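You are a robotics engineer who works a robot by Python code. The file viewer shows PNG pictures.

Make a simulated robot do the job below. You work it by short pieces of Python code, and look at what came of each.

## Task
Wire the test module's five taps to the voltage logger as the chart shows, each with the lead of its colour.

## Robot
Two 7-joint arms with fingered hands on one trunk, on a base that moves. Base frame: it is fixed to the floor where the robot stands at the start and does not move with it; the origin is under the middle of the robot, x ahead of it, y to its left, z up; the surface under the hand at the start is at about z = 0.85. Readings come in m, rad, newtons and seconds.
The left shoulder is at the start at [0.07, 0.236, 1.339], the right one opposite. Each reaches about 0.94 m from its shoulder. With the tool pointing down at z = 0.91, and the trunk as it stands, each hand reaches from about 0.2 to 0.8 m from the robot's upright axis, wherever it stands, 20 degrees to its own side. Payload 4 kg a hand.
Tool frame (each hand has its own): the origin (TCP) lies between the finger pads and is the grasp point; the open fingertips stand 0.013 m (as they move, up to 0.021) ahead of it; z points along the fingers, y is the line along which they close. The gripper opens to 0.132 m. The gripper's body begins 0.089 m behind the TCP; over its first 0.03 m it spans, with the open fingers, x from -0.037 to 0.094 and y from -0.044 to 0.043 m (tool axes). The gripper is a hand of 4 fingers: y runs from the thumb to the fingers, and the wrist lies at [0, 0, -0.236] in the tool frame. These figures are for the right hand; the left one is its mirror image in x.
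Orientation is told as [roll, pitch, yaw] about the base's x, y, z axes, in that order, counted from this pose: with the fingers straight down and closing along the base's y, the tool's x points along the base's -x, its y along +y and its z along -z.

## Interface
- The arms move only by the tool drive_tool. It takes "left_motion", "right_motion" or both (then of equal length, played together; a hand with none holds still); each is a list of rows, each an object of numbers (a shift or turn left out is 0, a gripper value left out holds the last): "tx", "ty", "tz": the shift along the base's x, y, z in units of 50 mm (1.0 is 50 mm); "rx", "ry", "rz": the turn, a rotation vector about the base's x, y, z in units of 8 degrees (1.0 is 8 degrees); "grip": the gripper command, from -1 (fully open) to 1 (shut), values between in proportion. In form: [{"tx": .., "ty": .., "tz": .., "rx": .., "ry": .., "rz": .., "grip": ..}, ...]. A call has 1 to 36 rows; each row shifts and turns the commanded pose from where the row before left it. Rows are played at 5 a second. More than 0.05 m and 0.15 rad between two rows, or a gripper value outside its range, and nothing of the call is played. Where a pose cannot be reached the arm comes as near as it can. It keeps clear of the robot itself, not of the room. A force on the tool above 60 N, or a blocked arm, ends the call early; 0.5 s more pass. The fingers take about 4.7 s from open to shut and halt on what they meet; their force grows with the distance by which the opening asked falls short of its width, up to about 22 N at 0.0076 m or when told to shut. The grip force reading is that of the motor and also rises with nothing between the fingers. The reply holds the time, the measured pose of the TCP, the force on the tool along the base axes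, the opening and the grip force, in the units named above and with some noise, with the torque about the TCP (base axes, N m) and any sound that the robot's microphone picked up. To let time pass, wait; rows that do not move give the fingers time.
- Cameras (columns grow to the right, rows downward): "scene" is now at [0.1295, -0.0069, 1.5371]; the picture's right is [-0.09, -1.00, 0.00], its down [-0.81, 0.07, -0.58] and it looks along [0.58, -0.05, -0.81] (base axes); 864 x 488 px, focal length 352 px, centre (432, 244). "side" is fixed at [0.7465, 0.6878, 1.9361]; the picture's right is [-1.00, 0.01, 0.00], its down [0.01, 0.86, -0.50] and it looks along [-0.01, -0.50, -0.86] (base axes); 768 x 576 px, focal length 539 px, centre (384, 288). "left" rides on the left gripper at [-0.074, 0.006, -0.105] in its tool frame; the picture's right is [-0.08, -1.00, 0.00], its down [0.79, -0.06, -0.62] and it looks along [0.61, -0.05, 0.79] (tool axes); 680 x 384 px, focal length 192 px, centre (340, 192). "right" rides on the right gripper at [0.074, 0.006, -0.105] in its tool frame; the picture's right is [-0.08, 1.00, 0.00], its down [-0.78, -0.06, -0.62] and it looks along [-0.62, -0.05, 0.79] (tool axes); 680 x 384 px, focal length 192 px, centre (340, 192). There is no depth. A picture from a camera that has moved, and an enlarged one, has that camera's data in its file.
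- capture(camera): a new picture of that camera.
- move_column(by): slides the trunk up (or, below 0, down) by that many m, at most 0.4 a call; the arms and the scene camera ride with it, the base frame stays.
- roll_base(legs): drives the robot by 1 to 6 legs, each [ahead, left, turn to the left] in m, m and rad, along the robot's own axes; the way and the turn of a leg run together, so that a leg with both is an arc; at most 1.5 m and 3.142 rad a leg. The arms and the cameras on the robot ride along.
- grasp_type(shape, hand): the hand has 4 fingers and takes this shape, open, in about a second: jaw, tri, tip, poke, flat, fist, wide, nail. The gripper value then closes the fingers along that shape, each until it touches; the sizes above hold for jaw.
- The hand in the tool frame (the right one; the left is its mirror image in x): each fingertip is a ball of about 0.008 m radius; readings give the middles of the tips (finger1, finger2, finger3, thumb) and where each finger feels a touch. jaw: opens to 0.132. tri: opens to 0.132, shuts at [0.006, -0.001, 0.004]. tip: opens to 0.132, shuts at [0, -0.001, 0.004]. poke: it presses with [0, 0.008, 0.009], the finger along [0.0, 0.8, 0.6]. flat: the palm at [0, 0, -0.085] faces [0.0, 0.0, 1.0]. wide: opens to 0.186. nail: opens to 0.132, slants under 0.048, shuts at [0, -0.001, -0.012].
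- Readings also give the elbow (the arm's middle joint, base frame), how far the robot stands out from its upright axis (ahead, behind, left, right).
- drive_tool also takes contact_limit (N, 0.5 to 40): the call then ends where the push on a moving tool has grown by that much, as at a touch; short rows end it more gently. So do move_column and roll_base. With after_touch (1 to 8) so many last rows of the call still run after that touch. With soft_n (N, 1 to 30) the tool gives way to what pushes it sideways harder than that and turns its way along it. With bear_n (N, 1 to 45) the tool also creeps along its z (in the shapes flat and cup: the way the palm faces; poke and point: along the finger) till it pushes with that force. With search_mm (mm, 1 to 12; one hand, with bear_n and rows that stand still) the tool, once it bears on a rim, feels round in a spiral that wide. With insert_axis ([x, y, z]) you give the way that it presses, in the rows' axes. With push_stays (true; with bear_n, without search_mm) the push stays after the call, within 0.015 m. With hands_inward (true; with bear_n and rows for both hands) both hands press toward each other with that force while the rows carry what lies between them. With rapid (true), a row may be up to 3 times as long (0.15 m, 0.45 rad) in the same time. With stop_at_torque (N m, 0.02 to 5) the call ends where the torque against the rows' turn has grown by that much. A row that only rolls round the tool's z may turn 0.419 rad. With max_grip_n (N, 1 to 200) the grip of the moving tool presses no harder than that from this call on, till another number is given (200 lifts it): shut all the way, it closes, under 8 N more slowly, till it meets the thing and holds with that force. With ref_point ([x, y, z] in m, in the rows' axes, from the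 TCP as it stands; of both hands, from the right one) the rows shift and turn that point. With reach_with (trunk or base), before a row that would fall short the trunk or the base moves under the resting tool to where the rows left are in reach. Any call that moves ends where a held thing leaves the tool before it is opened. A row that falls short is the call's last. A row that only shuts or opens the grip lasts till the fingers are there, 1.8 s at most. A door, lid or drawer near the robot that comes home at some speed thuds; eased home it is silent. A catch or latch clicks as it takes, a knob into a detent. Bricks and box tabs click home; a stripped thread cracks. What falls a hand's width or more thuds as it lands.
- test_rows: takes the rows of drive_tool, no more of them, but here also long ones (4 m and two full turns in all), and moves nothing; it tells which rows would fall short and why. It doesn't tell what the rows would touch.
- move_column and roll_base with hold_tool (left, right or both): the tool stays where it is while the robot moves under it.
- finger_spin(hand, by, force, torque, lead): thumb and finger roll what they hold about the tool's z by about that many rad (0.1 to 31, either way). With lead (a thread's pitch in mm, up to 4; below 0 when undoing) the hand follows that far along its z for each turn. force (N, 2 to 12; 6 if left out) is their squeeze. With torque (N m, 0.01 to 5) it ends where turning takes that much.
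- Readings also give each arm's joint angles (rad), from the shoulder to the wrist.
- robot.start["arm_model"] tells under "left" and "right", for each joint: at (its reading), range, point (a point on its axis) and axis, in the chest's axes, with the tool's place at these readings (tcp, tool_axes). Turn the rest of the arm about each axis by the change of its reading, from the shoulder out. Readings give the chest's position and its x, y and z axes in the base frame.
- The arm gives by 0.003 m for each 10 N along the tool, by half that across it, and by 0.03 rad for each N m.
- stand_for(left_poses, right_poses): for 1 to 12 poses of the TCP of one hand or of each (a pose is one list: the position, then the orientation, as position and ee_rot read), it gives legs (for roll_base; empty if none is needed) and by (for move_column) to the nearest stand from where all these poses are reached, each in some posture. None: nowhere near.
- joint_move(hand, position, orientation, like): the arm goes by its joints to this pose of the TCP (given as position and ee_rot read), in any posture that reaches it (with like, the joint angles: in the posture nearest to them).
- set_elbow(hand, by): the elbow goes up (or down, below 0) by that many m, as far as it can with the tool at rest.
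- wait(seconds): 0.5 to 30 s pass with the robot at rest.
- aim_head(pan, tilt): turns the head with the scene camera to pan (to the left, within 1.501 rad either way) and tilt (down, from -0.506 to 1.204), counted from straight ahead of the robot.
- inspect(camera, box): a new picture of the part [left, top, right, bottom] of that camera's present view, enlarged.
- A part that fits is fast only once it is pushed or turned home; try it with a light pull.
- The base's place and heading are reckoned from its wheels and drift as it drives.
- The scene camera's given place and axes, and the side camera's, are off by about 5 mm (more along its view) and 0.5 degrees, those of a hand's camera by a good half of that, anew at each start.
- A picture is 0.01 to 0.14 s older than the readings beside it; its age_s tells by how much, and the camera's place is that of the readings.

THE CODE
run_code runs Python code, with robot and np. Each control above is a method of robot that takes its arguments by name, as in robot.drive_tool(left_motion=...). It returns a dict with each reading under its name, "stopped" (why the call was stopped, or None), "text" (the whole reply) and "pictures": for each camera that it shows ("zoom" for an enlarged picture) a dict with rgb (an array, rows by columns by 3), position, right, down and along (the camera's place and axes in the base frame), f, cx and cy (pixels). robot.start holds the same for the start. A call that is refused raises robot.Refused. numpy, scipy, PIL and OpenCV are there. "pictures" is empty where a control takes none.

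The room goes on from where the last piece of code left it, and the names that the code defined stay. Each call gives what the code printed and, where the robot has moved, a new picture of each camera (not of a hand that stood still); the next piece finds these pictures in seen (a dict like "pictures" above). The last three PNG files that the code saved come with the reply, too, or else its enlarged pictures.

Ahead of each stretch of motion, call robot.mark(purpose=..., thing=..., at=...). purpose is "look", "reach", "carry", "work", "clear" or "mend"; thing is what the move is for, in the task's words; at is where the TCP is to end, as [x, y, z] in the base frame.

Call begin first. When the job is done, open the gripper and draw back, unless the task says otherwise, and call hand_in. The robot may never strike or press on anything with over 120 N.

Request:
begin()

```text
The code runs in /workdir/runs/start0.
time_s: 0.0
left_position: [0.3937, 0.1201, 1.2075]
left_ee_rot: [0.001, 0.001, 0.0]
left_contact_force: [0.3, -0.4, 0.6]
left_torque: [0.03, 0.02, -0.01]
left_gripper_width: 0.1317
left_finger_force: 0.0
left_shape: jaw
left_fingertips: [[-0.0224, 0.074, 0.0047], [-0.0006, 0.0741, 0.0054], [0.0225, 0.0747, 0.0047], [0.0006, -0.0759, 0.0034]]
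left_joint angles: [2.211, 0.588, -1.67, 2.206, -1.459, 0.579, -1.517]
left_elbow: [0.317, 0.4013, 1.5224]
right_position: [0.4522, -0.1767, 1.2311]
right_ee_rot: [-0.001, 0.002, -0.001]
right_contact_force: [0.4, -0.9, -1.0]
right_torque: [-0.01, 0.01, -0.02]
right_gripper_width: 0.1319
right_finger_force: 0.0
right_shape: jaw
right_fingertips: [[0.0226, 0.0744, 0.0042], [-0.0008, 0.0739, 0.0059], [-0.0233, 0.0744, 0.0046], [0.0002, -0.0753, 0.0046]]
right_joint angles: [-0.616, 2.555, 1.004, 2.04, -1.246, 0.691, 1.34]
right_elbow: [0.2589, -0.4063, 1.5809]
trunk travel left (down, up): [-0.818, 0.122]
robot x, y, heading: [0.0007, 0.0005, 0.002]
stands out: [0.502, 0.288, 0.469, 0.485]
chest position: [0.0036, 0.0001, 1.3381]
chest axes: [[1.0, 0.0, -0.0031], [0.0, 1.0, 0.0001], [0.0031, -0.0001, 1.0]]
head pan, tilt: [-0.091, 0.946]
at 0 s; pictures: scene, right, left, side
```

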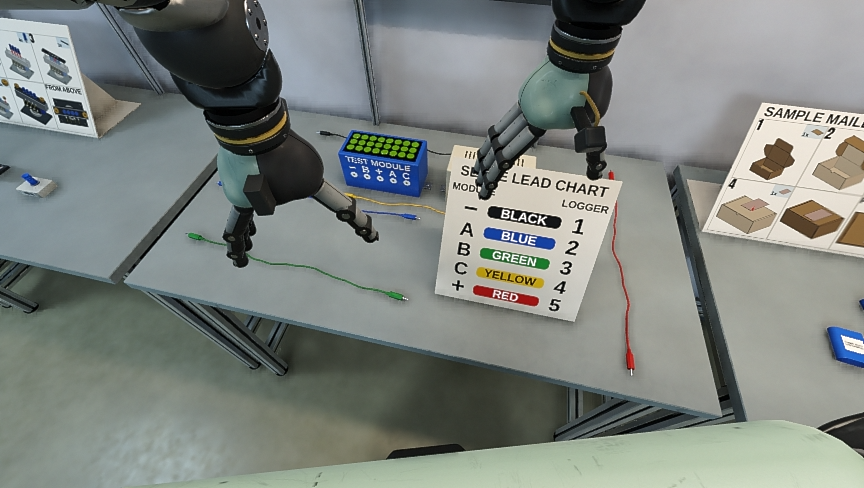

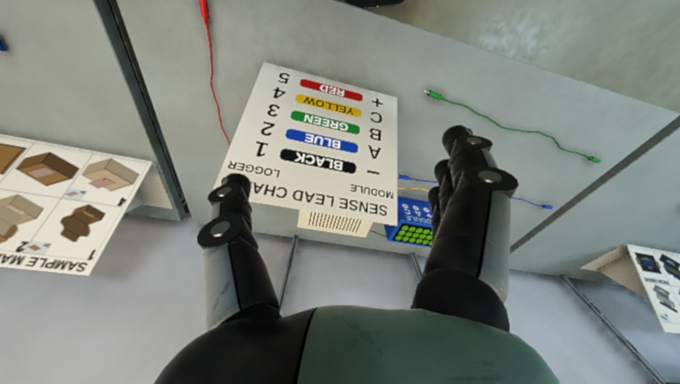

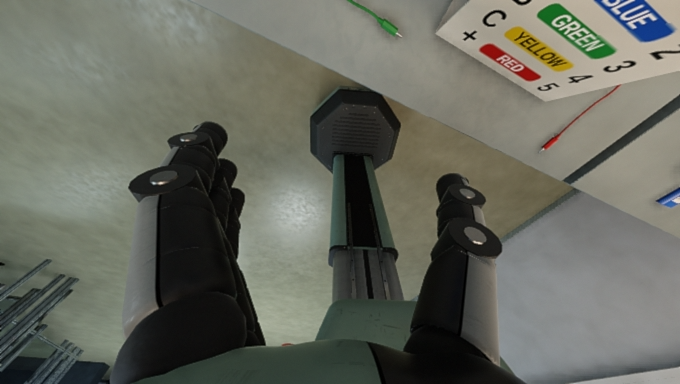

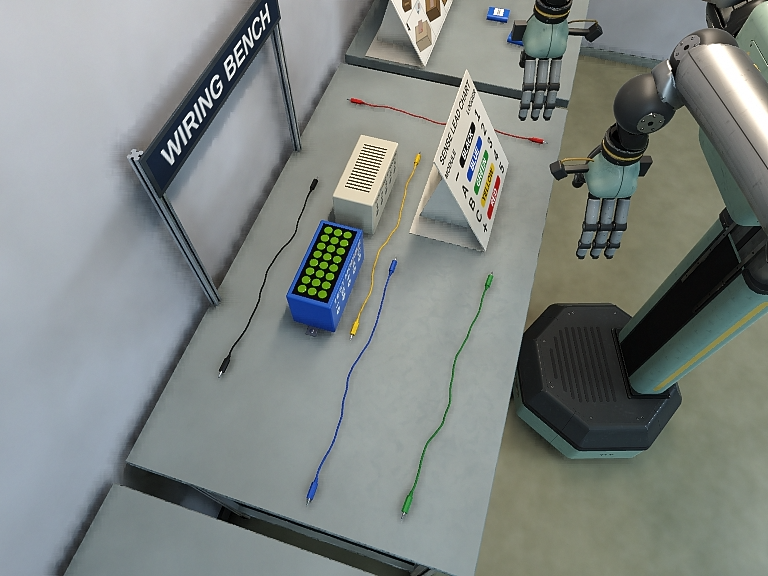

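```python
from PIL import Image
import json
print(robot.start.keys())
print(robot.start['arm_model'])
for k,v in robot.start['pictures'].items():
    print(k,{a:b for a,b in v.items() if a!='rgb'})
def zoom(cam,box,name=None):
    r=robot.inspect(camera=cam,box=box)
    p=r['pictures']['zoom']
    if name: Image.fromarray(p['rgb']).save(name)
    return p
z1=zoom('side',[270,120,450,350],'a.png')
z2=zoom('scene',[310,110,470,230],'b.png')
z3=zoom('side',[380,460,440,530],'c.png')
print(z1['rgb'].shape,{a:b for a,b in z1.items() if a!='rgb'})
```

```text
dict_keys(['stopped', 'text', 'time_s', 'left_position', 'left_ee_rot', 'left_contact_force', 'left_torque', 'left_gripper_width', 'left_finger_force', 'left_shape', 'left_fingertips', 'left_joint angles', 'left_elbow', 'right_position', 'right_ee_rot', 'right_contact_force', 'right_torque', 'right_gripper_width', 'right_finger_force', 'right_shape', 'right_fingertips', 'right_joint angles', 'right_elbow', 'trunk travel left (down, up)', 'robot x, y, heading', 'stands out', 'chest position', 'chest axes', 'head pan, tilt', 'pictures', 'arm_model'])
{'left': {'at': [2.21098, 0.58783, -1.66958, 2.20557, -1.45944, 0.57893, -1.51721], 'range': [[-1.15192, 2.96706], [-0.40143, 2.56563], [-2.56563, 2.56563], [0.03491, 2.51327], [-1.46608, 1.46608], [-2.00713, 2.00713], [-3.00197, 3.00197]], 'point': [[0.0658, 0.1624, 0.0005], [0.0658, 0.2356, 0.0005], [0.1352, 0.2934, 0.0525], [0.3128, 0.4023, 0.1817], [0.3413, 0.122, 0.173], [0.3845, 0.1197, 0.1076], [0.3848, 0.1196, 0.0526]], 'axis': [[0.0, -1.0, 0.0001], [-0.5998, 0.0001, 0.8001], [-0.6658, -0.5546, -0.4991], [0.5532, 0.0819, -0.829], [-0.833, 0.0445, -0.5515], [0.0532, 0.9986, 0.0001], [-0.0051, 0.0002, 1.0]], 'slides': [False, False, False, False, False, False, False], 'tcp':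 [0.3858, 0.1196, -0.1288], 'tool_axes': [[-1.0, -0.0003, -0.0051], [-0.0003, 1.0, -0.0002], [0.0051, -0.0002, -1.0]]}, 'right': {'at': [-0.6154, 2.55551, 1.00322, 2.03994, -1.24634, 0.6908, 1.34076], 'range': [[-1.15192, 2.96706], [-0.40143, 2.56563], [-2.56563, 2.56563], [0.03491, 2.51327], [-1.46608, 1.46608], [-2.00713, 2.00713], [-3.00197, 3.00197]], 'point': [[0.0658, -0.1621, 0.0005], [0.0658, -0.2354, 0.0005], [0.1157, -0.293, 0.0716], [0.2544, -0.4054, 0.2396], [0.3941, -0.1653, 0.1915], [0.4431, -0.1767, 0.1313], [0.4434, -0.1767, 0.0763]], 'axis': [[0.0, -1.0, 0.0001], [-0.8183, 0.0001, 0.5748], [0.4788, -0.553, 0.6818], [-0.5191, 0.448, 0.7279], [0.7472, -0.1757, 0.6409], [0.2279, 0.9737, 0.0013], [0.0052, 0.0001, -1.0]], 'slides': [False, False, False, False, False, False, False], 'tcp': [0.4443, -0.1767, -0.1051], 'tool_axes': [[-1.0, -0.0001, -0.0052], [-0.0001, 1.0, 0.0001], [0.0052, 0.0001, -1.0]]}}
scene {'position': array([ 0.1295, -0.0069,  1.5371]), 'right': array([-9.010e-02, -9.959e-01,  2.000e-04]), 'down': array([-0.8094,  0.0731, -0.5827]), 'along': array([ 0.5803, -0.0526, -0.8127]), 'f': 351.9, 'cx': 432.0, 'cy': 244.0, 'age_s': 0.037}
right {'position': array([ 0.3778, -0.1704,  1.3367]), 'right': array([0.0787, 0.9969, 0.0015]), 'down': array([ 0.7861, -0.0631,  0.6148]), 'along': array([ 0.613 , -0.0472, -0.7887]), 'f': 191.7, 'cx': 340.0, 'cy': 192.0, 'age_s': 0.031}
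left {'position': array([0.4685, 0.126 , 1.3121]), 'right': array([ 7.77e-02, -9.97e-01,  3.00e-04]), 'down': array([-0.7846, -0.0609,  0.617 ]), 'along': array([-0.6151, -0.0482, -0.787 ]), 'f': 191.7, 'cx': 340.0, 'cy': 192.0, 'age_s': 0.024}
side {'position': array([0.7465, 0.6878, 1.9361]), 'right': array([-0.9999,  0.0132,  0.    ]), 'down': array([ 0.0114,  0.8644, -0.5027]), 'along': array([-0.0067, -0.5027, -0.8644]), 'f': 538.8, 'cx': 384.0, 'cy': 288.0, 'age_s': 0.111}
(576, 768, 3) {'position': array([0.7465, 0.6878, 1.9361]), 'right': array([-0.9999,  0.0132,  0.    ]), 'down': array([ 0.0114,  0.8644, -0.5027]), 'along': array([-0.0067, -0.5027, -0.8644]), 'f': 1349.4, 'cx': 444.1, 'cy': 420.7, 'age_s': 0.111}
at 0 s; pictures: a.png, b.png, c.png
```

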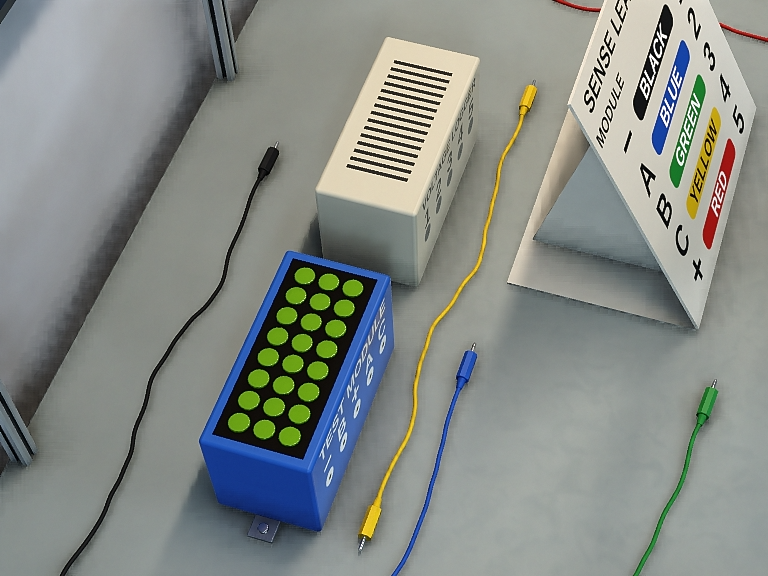

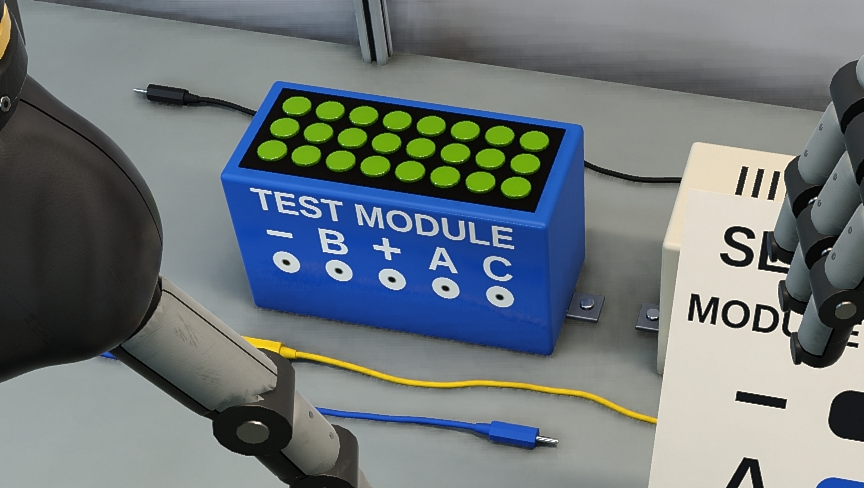

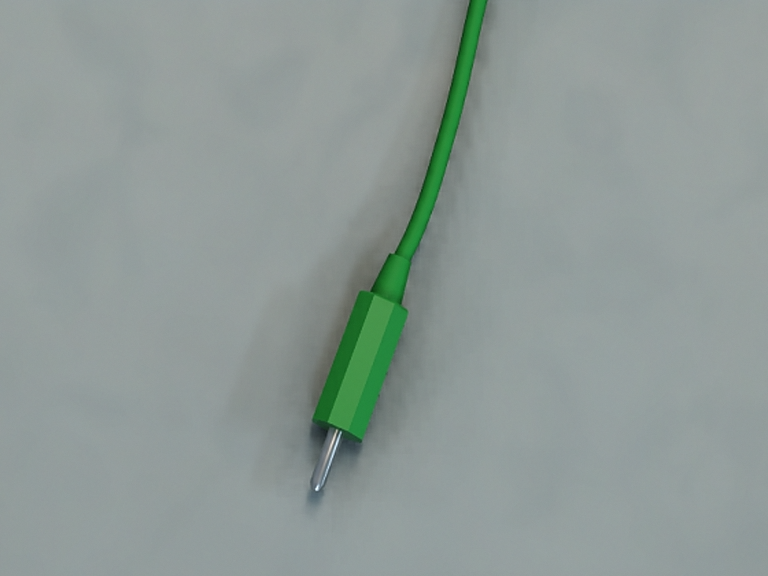

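```python
z4=zoom('side',[355,140,435,240],'a.png')
z5=zoom('side',[300,225,400,345],'b.png')
z6=zoom('side',[380,50,560,270],'c.png')
```

```text
at 0 s; pictures: a.png, b.png, c.png
```

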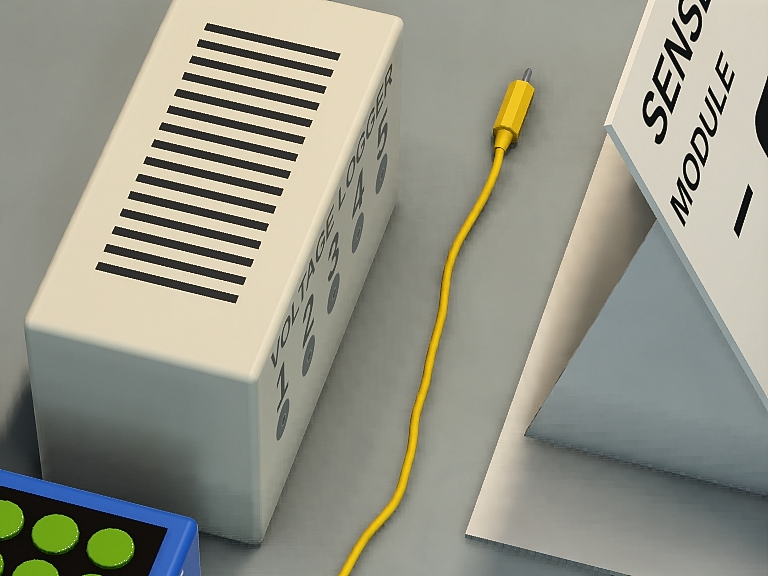

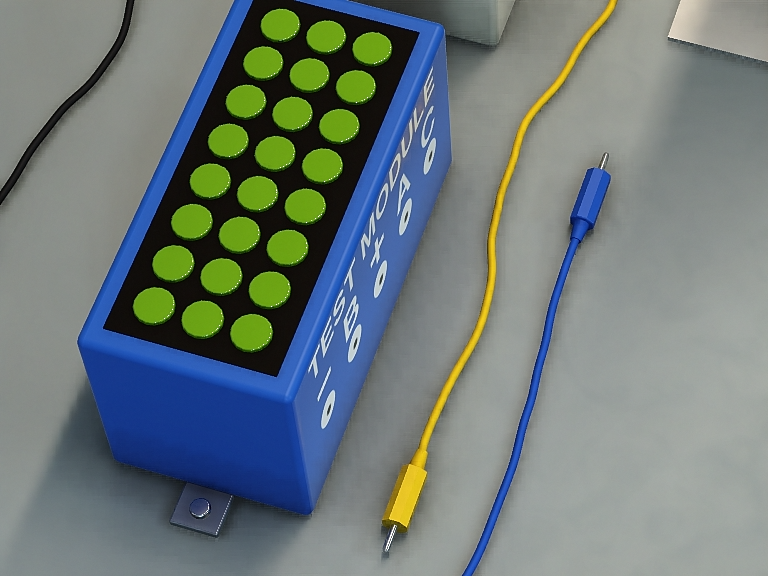

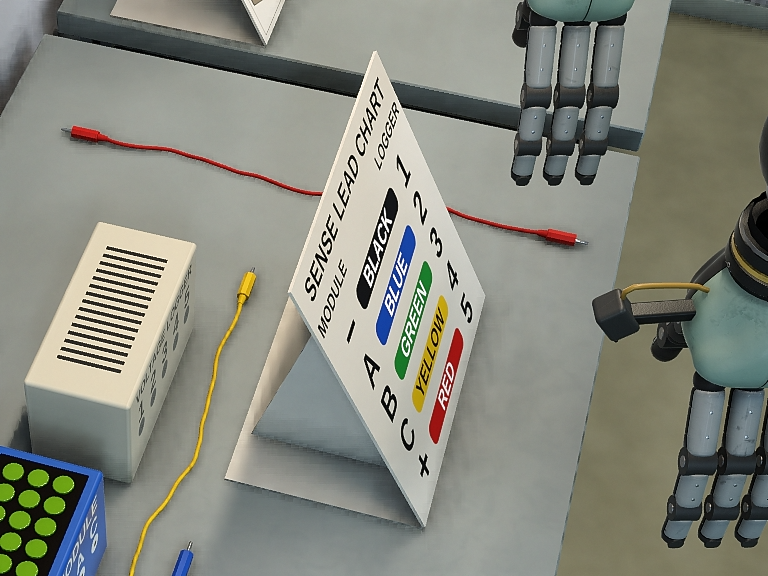

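```python
np.set_printoptions(precision=4,suppress=True,linewidth=160)
def ray(p,u,v):
    d=np.array(p['along'])+np.array(p['right'])*(u-p['cx'])/p['f']+np.array(p['down'])*(v-p['cy'])/p['f']
    return np.array(p['position']),d/np.linalg.norm(d)
def onz(p,u,v,z):
    o,d=ray(p,u,v); return o+d*(z-o[2])/d[2]
def proj(p,X):
    q=np.array(X)-p['position']; w=q@p['along']
    return np.array([p['cx']+p['f']*(q@p['right'])/w,p['cy']+p['f']*(q@p['down'])/w])
def tri(*obs):
    A=np.zeros((3,3));b=np.zeros(3);rs=[]
    for p,u,v in obs:
        o,d=ray(p,u,v);M=np.eye(3)-np.outer(d,d);A+=M;b+=M@o;rs.append((o,M))
    X=np.linalg.solve(A,b)
    return X,[round(float(np.linalg.norm(M@(X-o))),4) for o,M in rs]
S0=robot.start['pictures']
ms=[(286,262),(339,270),(392,279),(446,288),(500,297)]
mi=[(329,410),(355,343),(380,279),(405,217),(430,156)]
for a,b in zip(ms,mi): print('tap',tri((z2,*a),(z5,*b)))
print('blue tip',tri((z2,557,442),(z5,606,153)))
print('green tip', tri((S0['scene'],409,299),(S0['side'],492,271)))
print('red tip', tri((S0['scene'],632,375),(S0['side'],548,142)))
print('chart TL',tri((S0['scene'],454,162),(z6,289,294)))
print('chart TR',tri((S0['scene'],622,181),(z6,375,51)))
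print('chart BL',tri((S0['scene'],435,293),(z6,425,527)))
print('chart BR',tri((S0['scene'],575,321),(z6,485,294)))
print('chart back L',onz(z6,225,480,0.85))
print('mod BR',tri((z2,553,354),(z5,452,160)),'mod BL',tri((z2,255,305),(z5,311,515)))
print('mod TR',tri((z2,543,223),(z5,443,23)),'mod TL',tri((z2,222,175),(z5,292,400)))
print('log BL',onz(z4,261,545,.85),'log BR',onz(z4,398,203,.85))
for n,(u,v) in dict(t1=(126,461),t2=(338,63),t3=(473,576),t4=(569,108),post1=(213,303),post2=(297,150),blk1=(225,365),blk2=(314,184),yel1=(355,328),yel2=(417,159),blu1=(313,490),blu2=(393,266),grn1=(407,504),grn2=(489,281),red1=(357,101),red2=(537,141)).items():
    print(n,onz(S0['side'],u,v,.855))
```

```text
tap (array([0.8383, 0.1351, 0.8879]), [0.0013, 0.0013])
tap (array([0.8272, 0.1005, 0.8885]), [0.0013, 0.0013])
tap (array([0.8161, 0.0662, 0.8884]), [0.0015, 0.0015])
tap (array([0.8049, 0.0318, 0.8883]), [0.0015, 0.0015])
tap (array([ 0.7932, -0.0023,  0.8888]), [0.0016, 0.0016])
blue tip (array([ 0.7064, -0.0315,  0.8457]), [0.0017, 0.0017])
green tip (array([0.4803, 0.0113, 0.8475]), [0.0, 0.0])
red tip (array([ 0.2805, -0.3986,  0.8561]), [0.0005, 0.0005])
chart TL (array([ 0.6308, -0.0964,  1.0968]), [0.0045, 0.0045])
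chart TR (array([ 0.5404, -0.3743,  1.1092]), [0.0022, 0.0022])
chart BL (array([ 0.4894, -0.0459,  0.8473]), [0.0004, 0.0004])
chart BR (array([ 0.3972, -0.3292,  0.8518]), [0.0007, 0.0007])
chart back L [ 0.6734 -0.0997  0.85  ]
mod BR (array([ 0.785 , -0.0333,  0.8404]), [0.0002, 0.0002]) mod BL (array([0.8494, 0.1651, 0.8404]), [0.001, 0.001])
mod TR (array([ 0.7847, -0.0317,  0.9561]), [0.002, 0.002]) mod TL (array([0.8489, 0.1635, 0.9522]), [0.0008, 0.0008])
log BL [ 0.7617 -0.097   0.85  ] log BR [ 0.6978 -0.2897  0.85  ]
t1 [1.2479 0.4438 0.855 ]
t2 [ 0.8686 -0.7407  0.855 ]
t3 [0.5883 0.6511 0.855 ]
t4 [ 0.1973 -0.5338  0.855 ]
post1 [1.1292 0.0936 0.855 ]
post2 [ 0.9696 -0.3795  0.855 ]
blk1 [1.0814 0.2455 0.855 ]
blk2 [ 0.917  -0.2579  0.855 ]
yel1 [0.804  0.1612 0.855 ]
yel2 [ 0.6438 -0.3422  0.855 ]
blu1 [0.8793 0.5026 0.855 ]
blu2 [ 0.7159 -0.0012  0.855 ]
grn1 [0.701 0.53  0.855]
grn2 [0.4923 0.0434 0.855 ]
red1 [ 0.8083 -0.5711  0.855 ]
red2 [ 0.3098 -0.4045  0.855 ]
at 0 s; pictures: none, as the robot has not moved
```

```python
g1=zoom('scene',[380,280,420,312],'a.png')
g2=zoom('side',[400,150,480,250],'b.png')
g3=zoom('scene',[50,40,160,150],'c.png')
print(g1['f'],g2['f'],z3['f'])
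```

```text
5366.8 3103.6 4433.8
at 0 s; pictures: a.png, b.png, c.png
```

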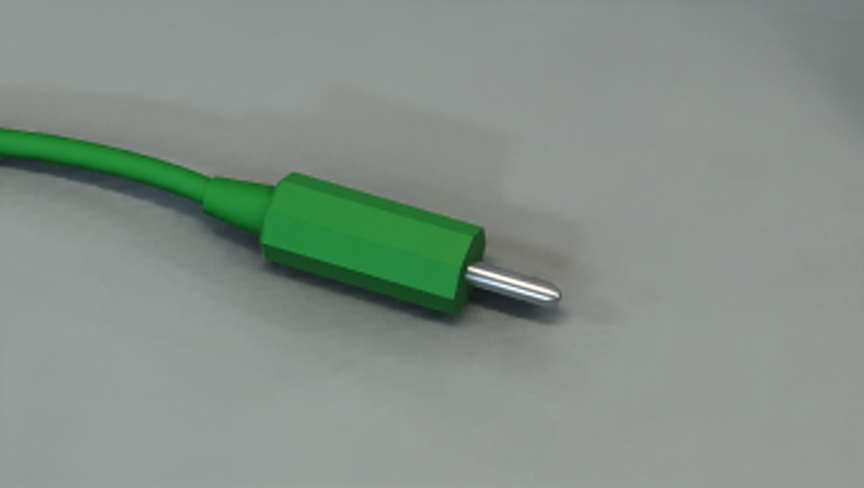

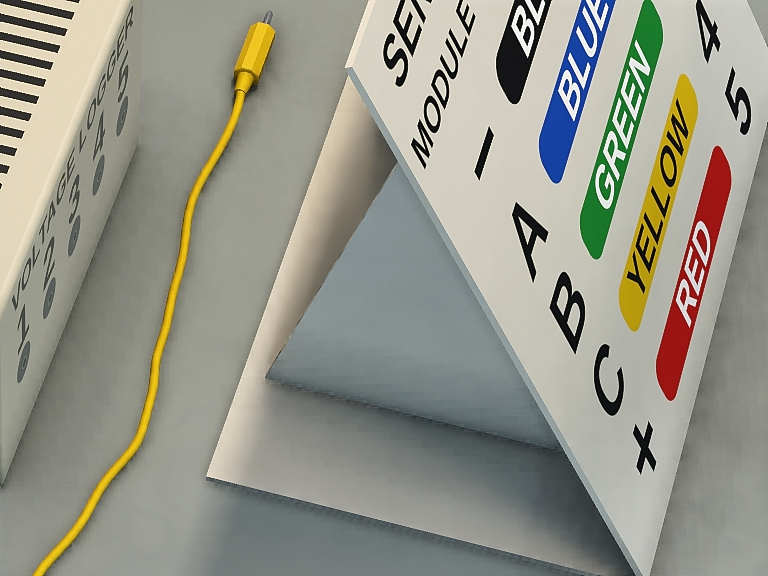

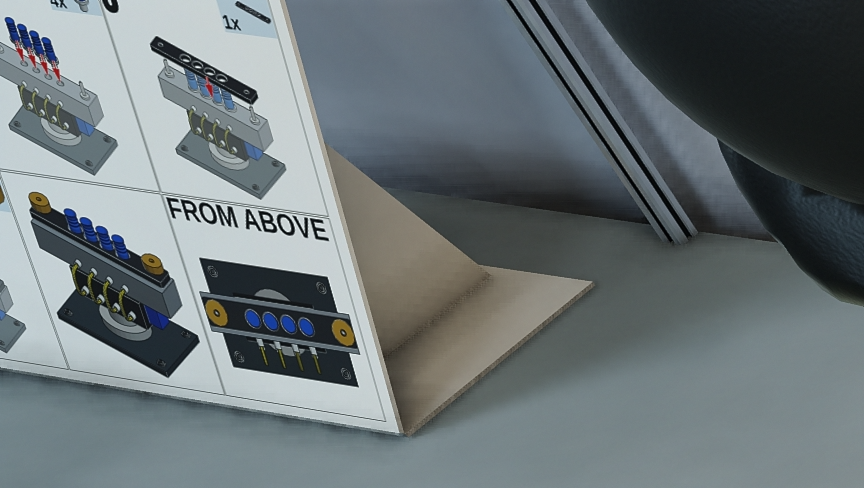

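```python
h1=zoom('side',[530,60,710,270],'a.png')
h2=zoom('side',[490,0,630,130],'b.png')
h3=zoom('scene',[450,0,670,210],'c.png')
```

```text
at 0 s; pictures: a.png, b.png, c.png
```

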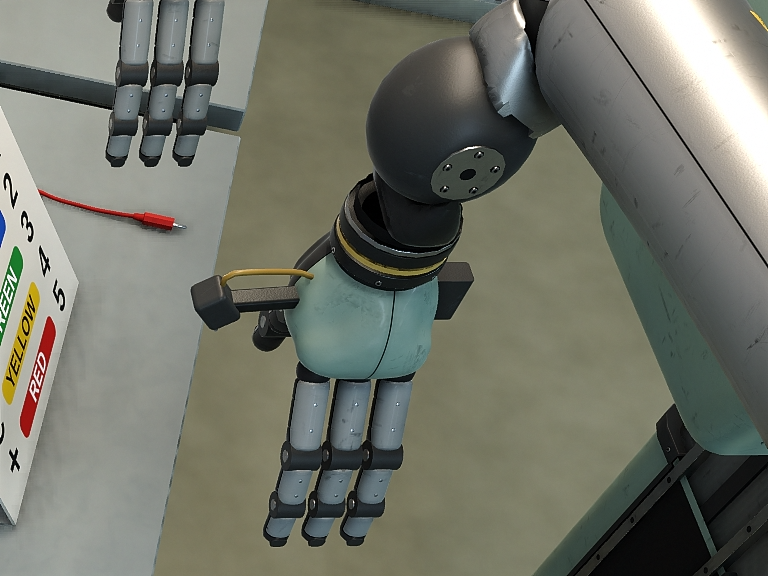

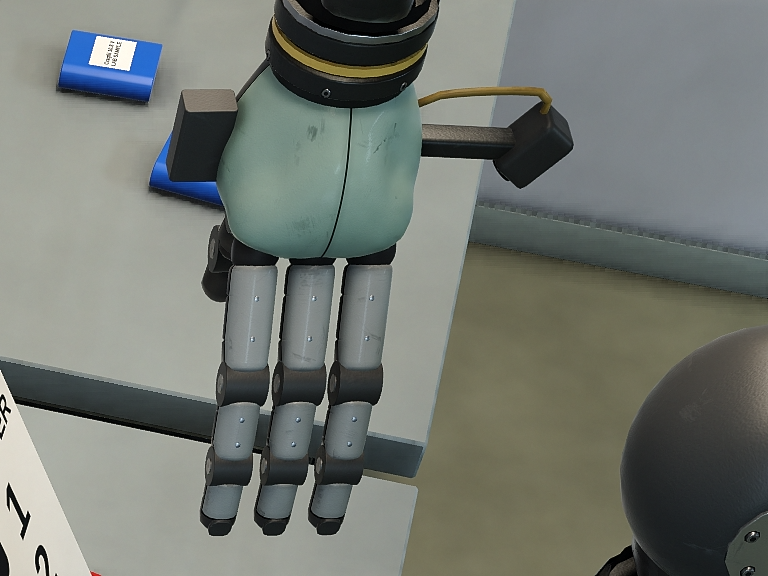

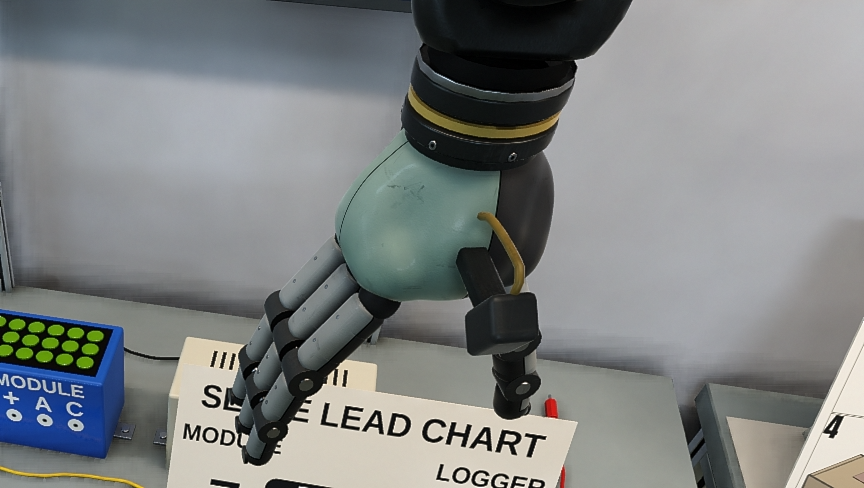

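```python
h1=zoom('scene',[345,200,390,250],'a.png')
h2=zoom('side',[570,225,630,265],'b.png')
h3=zoom('scene',[575,145,620,185],'c.png')
print(robot.start['text'])
print([m for m in dir(robot) if not m.startswith('_')])
```

```text
time_s: 0.0
left_position: [0.3937, 0.1201, 1.2075]
left_ee_rot: [0.001, 0.001, 0.0]
left_contact_force: [0.3, -0.4, 0.6]
left_torque: [0.03, 0.02, -0.01]
left_gripper_width: 0.1317
left_finger_force: 0.0
left_shape: jaw
left_fingertips: [[-0.0224, 0.074, 0.0047], [-0.0006, 0.0741, 0.0054], [0.0225, 0.0747, 0.0047], [0.0006, -0.0759, 0.0034]]
left_joint angles: [2.211, 0.588, -1.67, 2.206, -1.459, 0.579, -1.517]
left_elbow: [0.317, 0.4013, 1.5224]
right_position: [0.4522, -0.1767, 1.2311]
right_ee_rot: [-0.001, 0.002, -0.001]
right_contact_force: [0.4, -0.9, -1.0]
right_torque: [-0.01, 0.01, -0.02]
right_gripper_width: 0.1319
right_finger_force: 0.0
right_shape: jaw
right_fingertips: [[0.0226, 0.0744, 0.0042], [-0.0008, 0.0739, 0.0059], [-0.0233, 0.0744, 0.0046], [0.0002, -0.0753, 0.0046]]
right_joint angles: [-0.616, 2.555, 1.004, 2.04, -1.246, 0.691, 1.34]
right_elbow: [0.2589, -0.4063, 1.5809]
trunk travel left (down, up): [-0.818, 0.122]
robot x, y, heading: [0.0007, 0.0005, 0.002]
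stands out: [0.502, 0.288, 0.469, 0.485]
chest position: [0.0036, 0.0001, 1.3381]
chest axes: [[1.0, 0.0, -0.0031], [0.0, 1.0, 0.0001], [0.0031, -0.0001, 1.0]]
head pan, tilt: [-0.091, 0.946]
['Refused', 'start']
at 0 s; pictures: a.png, b.png, c.png
```

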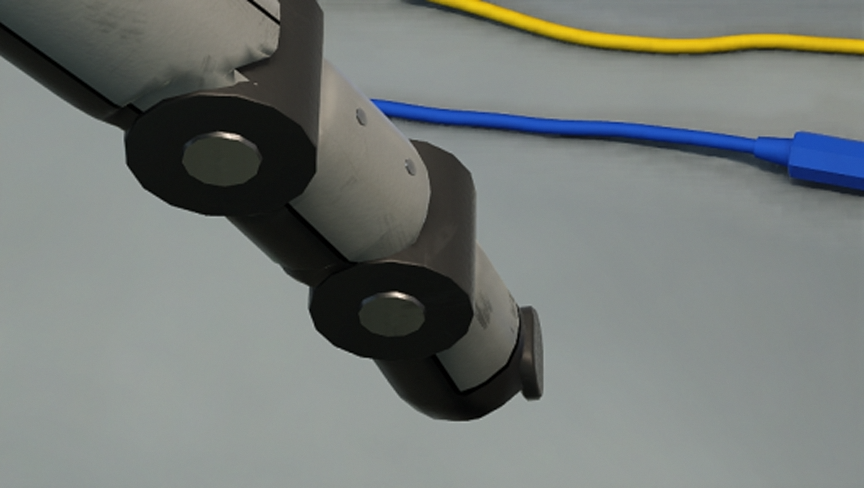

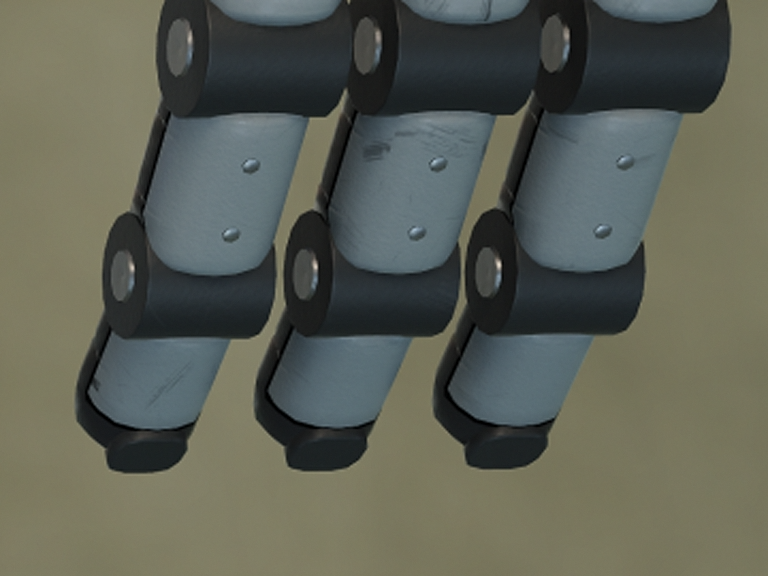

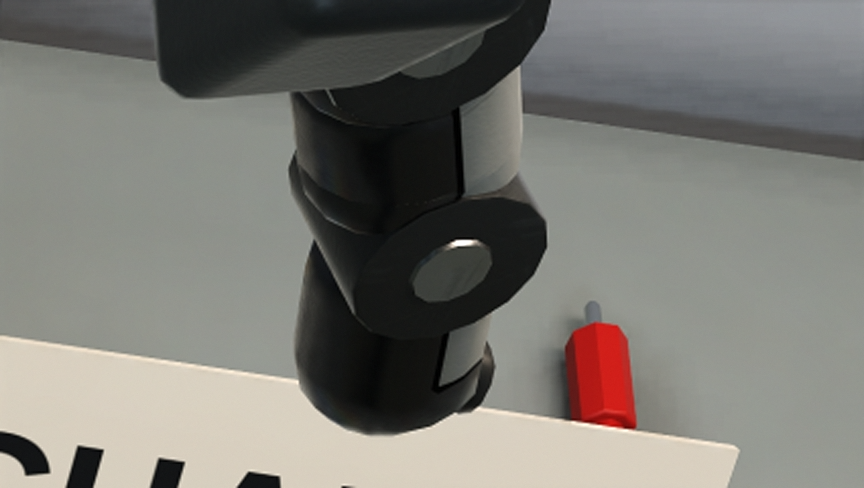

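```python
robot.mark(purpose='reach',thing='plugs of the first lead',at=[0.80,0.16,0.86])
r=robot.grasp_type(shape='tip',hand='left')
print(r['text'])
```

```text
time_s: 0.9
left_position: [0.3934, 0.12, 1.2073]
left_ee_rot: [0.001, 0.001, 0.0]
left_contact_force: [0.6, -0.5, -0.9]
left_torque: [0.03, -0.02, -0.02]
left_gripper_width: 0.1318
left_finger_force: 0.0
left_shape: tip
left_fingertips: [[-0.023, 0.0994, -0.0097], [-0.0006, 0.0741, 0.0054], [0.0224, 0.1006, -0.0104], [0.0003, -0.0759, 0.0031]]
left_joint angles: [2.211, 0.588, -1.67, 2.206, -1.459, 0.579, -1.517]
left_elbow: [0.317, 0.4013, 1.5224]
right_position: [0.4525, -0.1767, 1.2313]
right_ee_rot: [-0.001, 0.002, -0.001]
right_contact_force: [-0.9, 0.3, -0.4]
right_torque: [0.01, -0.03, -0.04]
right_gripper_width: 0.1319
right_finger_force: 0.1
right_shape: jaw
right_fingertips: [[0.0226, 0.0744, 0.0042], [-0.0008, 0.0739, 0.0059], [-0.0233, 0.0744, 0.0046], [0.0002, -0.0753, 0.0046]]
right_joint angles: [-0.616, 2.557, 1.002, 2.037, -1.246, 0.693, 1.339]
right_elbow: [0.2581, -0.4046, 1.5777]
trunk travel left (down, up): [-0.818, 0.122]
robot x, y, heading: [0.0007, 0.0005, 0.002]
stands out: [0.503, 0.288, 0.469, 0.484]
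chest position: [0.0035, 0.0, 1.3381]
chest axes: [[1.0, 0.0, -0.0031], [0.0, 1.0, 0.0001], [0.0031, -0.0001, 1.0]]
head pan, tilt: [-0.091, 0.946]
at 1 s; pictures: scene, side
```

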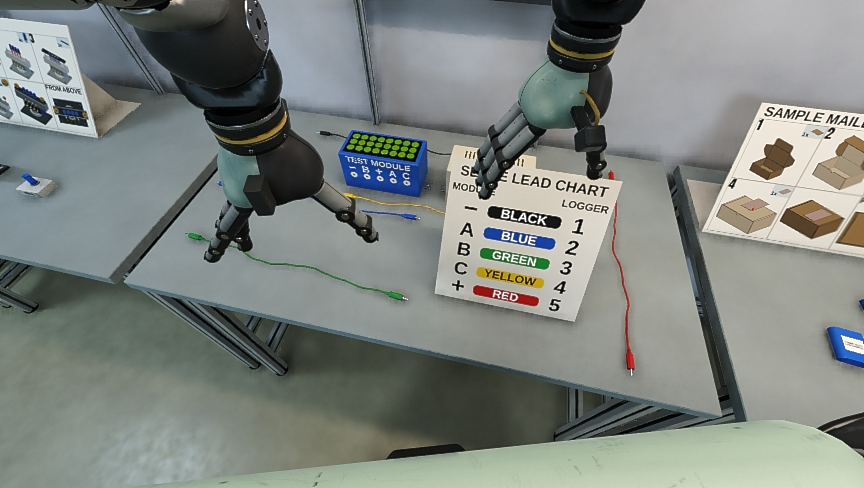

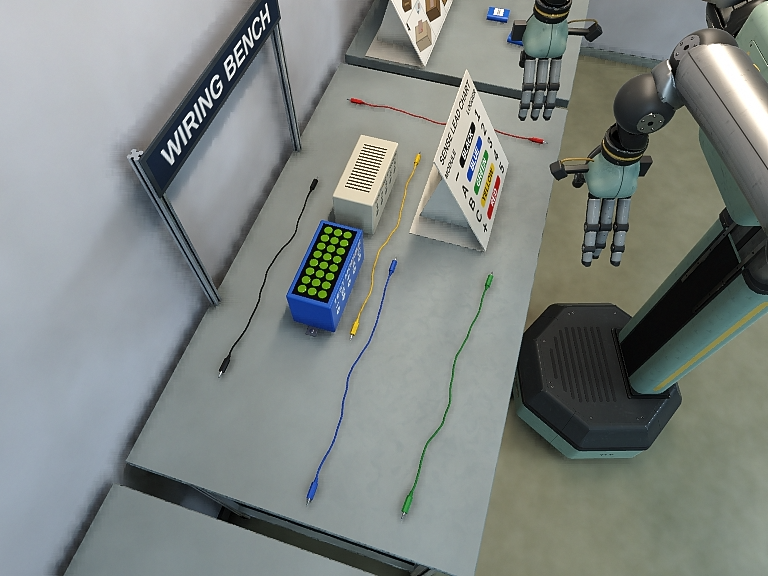

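```python
A0=np.radians(-18.1)
U=np.array([np.cos(A0),np.sin(A0),0]);V=np.array([-np.sin(A0),np.cos(A0),0]);Z=np.array([0,0,1.])
B=np.array([U,V,Z])
def onplane(p,u,v,n,c):
    o,d=ray(p,u,v); return o+d*(c-o@n)/(d@n)
zt=0.842
a=onz(g2,266,378,zt+.002);print('rib foot',B@a, B@onz(g2,555,450,zt+.002))
print('rib edge',B@onplane(g2,398,160,V,a@V))
c=onz(g2,206,478,zt+.002);print('plate corner',B@c,B@onz(g2,350,85,zt+.002),B@onz(z6,425,527,zt))
print('top L',B@onplane(g2,346,69,V,c@V),B@onplane(g2,353,66,V,c@V))
for p in [(283,420),(309,356),(334,294),(358,233),(381,174)]:
    print('sock',B@onplane(z4,*p,U,0.7555))
for p in mi: print('tap',B@onplane(z5,*p,U,0.7555))
print(B@onz(z4,261,545,zt),B@onz(z4,398,203,zt),B@onz(z5,311,515,zt),B@onz(z5,452,160,zt))
print('log top',B@onplane(z4,252,381,U,.7555),B@onplane(z4,403,18,U,.7555))
k1=zoom('scene',[435,135,495,185],'a.png')
k2=zoom('scene',[590,160,640,195],'b.png')
k3=zoom('side',[430,55,510,125],'c.png')
```

```text
rib foot [0.6624 0.0491 0.844 ] [0.5319 0.0496 0.844 ]
rib edge [0.6175 0.0491 1.0006]
plate corner [0.6727 0.1093 0.844 ] [ 0.6707 -0.1291  0.844 ] [0.4791 0.105  0.842 ]
top L [0.6318 0.1093 1.108 ] [0.6294 0.1093 1.1103]
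sock [0.7555 0.1076 0.8908]
sock [0.7555 0.0708 0.8902]
sock [0.7555 0.0345 0.8899]
sock [ 0.7555 -0.0012  0.8907]
sock [ 0.7555 -0.0363  0.8918]
tap [0.7555 0.3887 0.8895]
tap [0.7555 0.3528 0.891 ]
tap [0.7555 0.3174 0.8922]
tap [0.7555 0.2812 0.8919]
tap [0.7555 0.2442 0.8909]
[0.756 0.139 0.842] [ 0.7552 -0.0655  0.842 ] [0.7566 0.4208 0.842 ] [0.7563 0.2131 0.842 ]
log top [0.7555 0.1457 0.9621] [ 0.7555 -0.0652  0.959 ]
at 1 s; pictures: a.png, b.png, c.png
```

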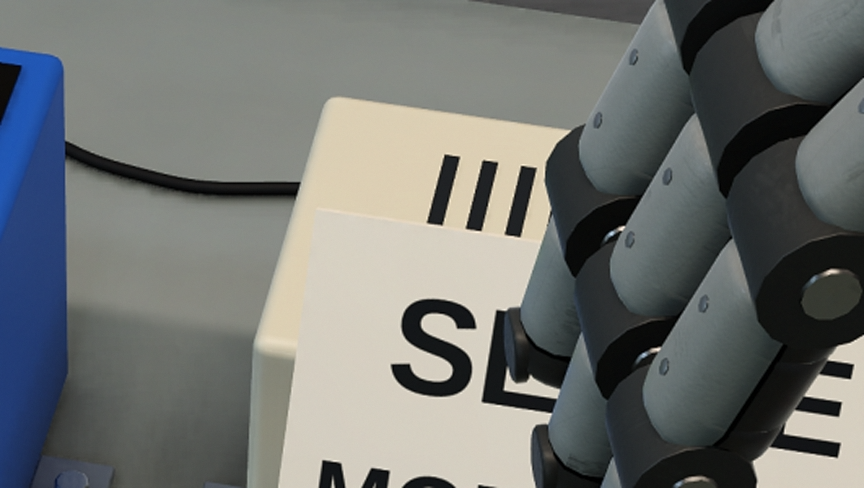

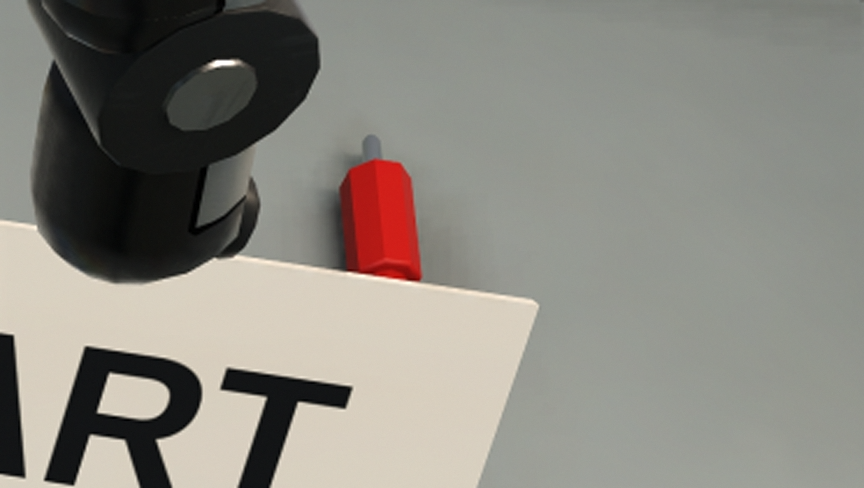

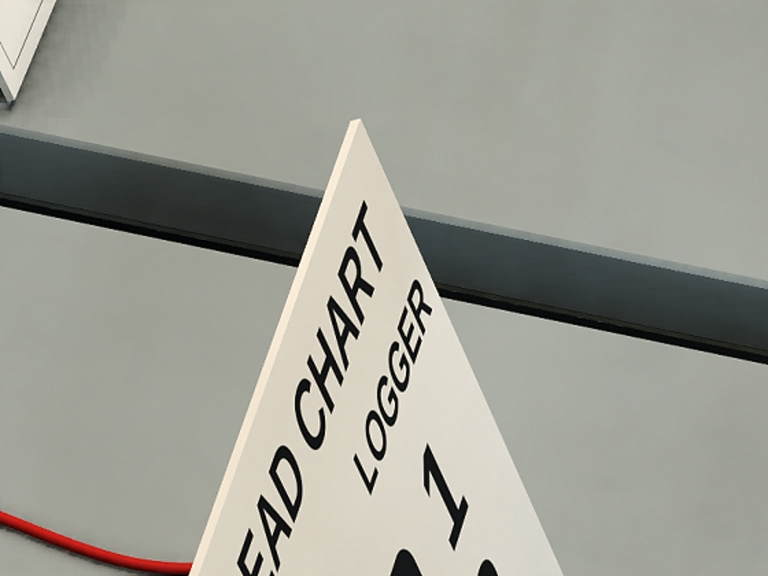

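```python
from scipy.spatial.transform import Rotation as Rot, Slerp
from scipy.optimize import least_squares
R0=np.diag([-1.,1,-1])
def Rx(a):return Rot.from_euler('x',a,degrees=True).as_matrix()
def Ry(a):return Rot.from_euler('y',a,degrees=True).as_matrix()
def Rz(a):return Rot.from_euler('z',a,degrees=True).as_matrix()
def rpy2R(e):return Rot.from_euler('xyz',e).as_matrix()@R0
def R2rpy(R):return Rot.from_matrix(R@R0.T).as_euler('xyz')
def ori(pin,grip,tilt,roll=0):
    # pin: heading of the pin in bench axes (deg); grip L/R: fingers left/right of the pin; roll>0 lifts the idle fingers
    s=1 if grip=='L' else -1
    return B.T@Rz(pin)@Rx(s*roll)@Ry(-tilt)@Rz(0 if grip=='L' else 180)@R0
AM=robot.start['arm_model']
def fk(h,q):
    m=AM[h];R=np.eye(3);t=np.zeros(3);pts=[]
    for i in range(7):
        p=np.array(m['point'][i]);pts.append(R@p+t)
        a=np.array(m['axis'][i]);Ri=Rot.from_rotvec(a/np.linalg.norm(a)*(q[i]-m['at'][i])).as_matrix()
        t=R@(p-Ri@p)+t;R=R@Ri
    return R@np.array(m['tcp'])+t,R@np.array(m['tool_axes']).T,np.array(pts)
def ik(h,p,R,q0,w=0.003):
    lo,hi=np.array(AM[h]['range']).T
    q0=np.clip(q0,lo+1e-4,hi-1e-4)
    def f(q):
        a,b,_=fk(h,q);return np.r_[a-p,0.3*Rot.from_matrix(b@R.T).as_rotvec(),w*(q-q0)]
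    s=least_squares(f,q0,bounds=(lo,hi));return s.x,np.linalg.norm(s.fun[:6])
def chain(h,poses,st,zc=1.338,q=None,n=6):
    q=np.array(AM[h]['at']) if q is None else q
    o=np.array([st[0],st[1],zc])
    for name,p,R in poses:
        p0,Ra,_=fk(h,q);p1=np.array(p)-o;Rb=B@R
        sl=Slerp([0,1],Rot.from_matrix([Ra,Rb]));em=0
        for k in range(1,n+1):
            q,e=ik(h,p0+(p1-p0)*k/n,sl(k/n).as_matrix(),q);em=max(em,e)
        pts=fk(h,q)[2]+o
        print(h,name,'err %.3f/%.3f'%(e,em),np.round(q,2),'elbow',np.round(pts[3],2),'wrist',np.round(pts[5],3))
PR=[('b2',[.68,.23,.855],ori(-90,'R',10)),('L2',[.713,.071,.895],ori(0,'R',10)),('up',[.72,.071,1.05],ori(-10,'R',0)),('g2',[.455,.2,.855],ori(-90,'R',10)),('L3',[.713,.035,.895],ori(0,'R',10)),('r1',[.94,-.29,.855],ori(0,'R',10)),('L5',[.713,-.036,.895],ori(0,'R',10)),('mid',[.7,-.3,1.0],ori(-90,'R',10)),('r2',[.43,-.29,.855],ori(180,'R',20)),('y2',[.72,-.12,.855],ori(-90,'L',10)),('k2',[.952,.05,.855],ori(-90,'L',10)),('L1',[.713,.108,.895],ori(0,'L',10))]
PL=[('b1',[.68,.74,.855],ori(90,'L',25)),('A',[.713,.281,.895],ori(0,'L',25)),('y1',[.714,.39,.855],ori(90,'L',10)),('C',[.713,.244,.895],ori(0,'L',10)),('g1',[.5,.71,.855],ori(90,'L',25)),('B',[.713,.353,.895],ori(0,'L',25)),('k1',[.952,.56,.855],ori(90,'L',25))]
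chain('right',PR,(0.24,0.2));chain('left',PL,(0.24,0.2))
f=lambda P:[list(B.T@np.array(p))+list(R2rpy(R)) for n,p,R in P]
print(robot.stand_for(left_poses=f(PL),right_poses=f(PR))['text'])
```

```text
right b2 err 0.221/0.221 [-1.15  2.57  0.78  2.21 -0.69 -0.06 -0.1 ] elbow [ 0.59 -0.21  1.44] wrist [0.639 0.032 1.196]
right L2 err 0.072/0.072 [-1.15  2.57  0.64  2.13 -0.64 -0.19 -1.8 ] elbow [ 0.59 -0.21  1.44] wrist [ 0.656 -0.002  1.167]
right up err 0.020/0.020 [-1.15  2.57  1.11  2.   -1.18  0.22 -1.58] elbow [ 0.59 -0.2   1.45] wrist [0.71  0.049 1.291]
right g2 err 0.210/0.210 [-1.15  2.57  0.67  2.51 -0.66 -0.18  0.07] elbow [ 0.59 -0.21  1.44] wrist [0.53  0.019 1.185]
right L3 err 0.052/0.052 [-1.15  2.57  0.59  2.11 -0.63 -0.19 -1.82] elbow [ 0.59 -0.21  1.44] wrist [ 0.66  -0.016  1.158]
right r1 err 0.102/0.102 [-1.15  2.57  0.05  1.36 -0.15  0.32 -2.18] elbow [ 0.59 -0.22  1.43] wrist [ 0.811 -0.275  1.155]
right L5 err 0.014/0.014 [-1.15  2.57  0.48  2.05 -0.59 -0.19 -1.89] elbow [ 0.59 -0.21  1.44] wrist [ 0.668 -0.048  1.137]
right mid err 0.000/0.000 [-0.79  2.16  0.32  1.82 -1.05  0.13 -0.93] elbow [ 0.47 -0.32  1.46] wrist [ 0.7   -0.259  1.233]
right r2 err 0.000/0.000 [-0.89  1.59  0.19  1.98 -1.24 -0.12  0.4 ] elbow [ 0.34 -0.38  1.32] wrist [ 0.511 -0.29   1.077]
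right y2 err 0.043/0.043 [-1.15  2.57  0.36  1.9  -0.64 -0.01  2.7 ] elbow [ 0.59 -0.22  1.43] wrist [ 0.698 -0.109  1.121]
right k2 err 0.208/0.208 [-1.15  2.57  0.63  1.7  -0.63  0.1   2.64] elbow [ 0.59 -0.21  1.44] wrist [ 0.789 -0.063  1.192]
right L1 err 0.095/0.095 [-1.15  2.57  0.68  2.15 -0.64 -0.18  1.37] elbow [ 0.59 -0.21  1.44] wrist [0.653 0.01  1.176]
left b1 err 0.000/0.000 [ 1.61  1.04 -2.31  1.63 -1.12 -0.38 -0.94] elbow [0.5  0.72 1.33] wrist [0.68  0.64  1.069]
left A err 0.000/0.000 [ 1.61  0.31 -2.16  2.02 -1.07 -0.64 -1.48] elbow [0.65 0.52 1.33] wrist [0.613 0.281 1.109]
left y1 err 0.000/0.000 [ 1.45  0.48 -1.97  1.68 -1.29 -0.22 -0.35] elbow [0.62 0.57 1.29] wrist [0.714 0.349 1.088]
left C err 0.000/0.000 [ 1.6   0.25 -2.06  1.82 -1.09 -0.25 -1.6 ] elbow [0.65 0.49 1.34] wrist [0.672 0.244 1.128]
left g1 err 0.000/0.000 [ 1.66  1.39 -2.47  2.16 -1.18 -0.74 -0.78] elbow [0.39 0.77 1.32] wrist [0.5   0.61  1.069]
left B err 0.000/0.000 [ 1.62  0.55 -2.21  2.11 -0.96 -0.69 -1.7 ] elbow [0.62 0.6  1.34] wrist [0.613 0.353 1.109]
left k1 err 0.026/0.026 [ 1.33  0.03 -2.57  0.28 -1.1   0.43 -1.03] elbow [0.64 0.43 1.23] wrist [0.92  0.464 1.076]
legs: [[0.45, 0.225, 0.0], [0.0, 0.0, -0.262]]
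by: 0.0
at 1 s; pictures: scene, side
```

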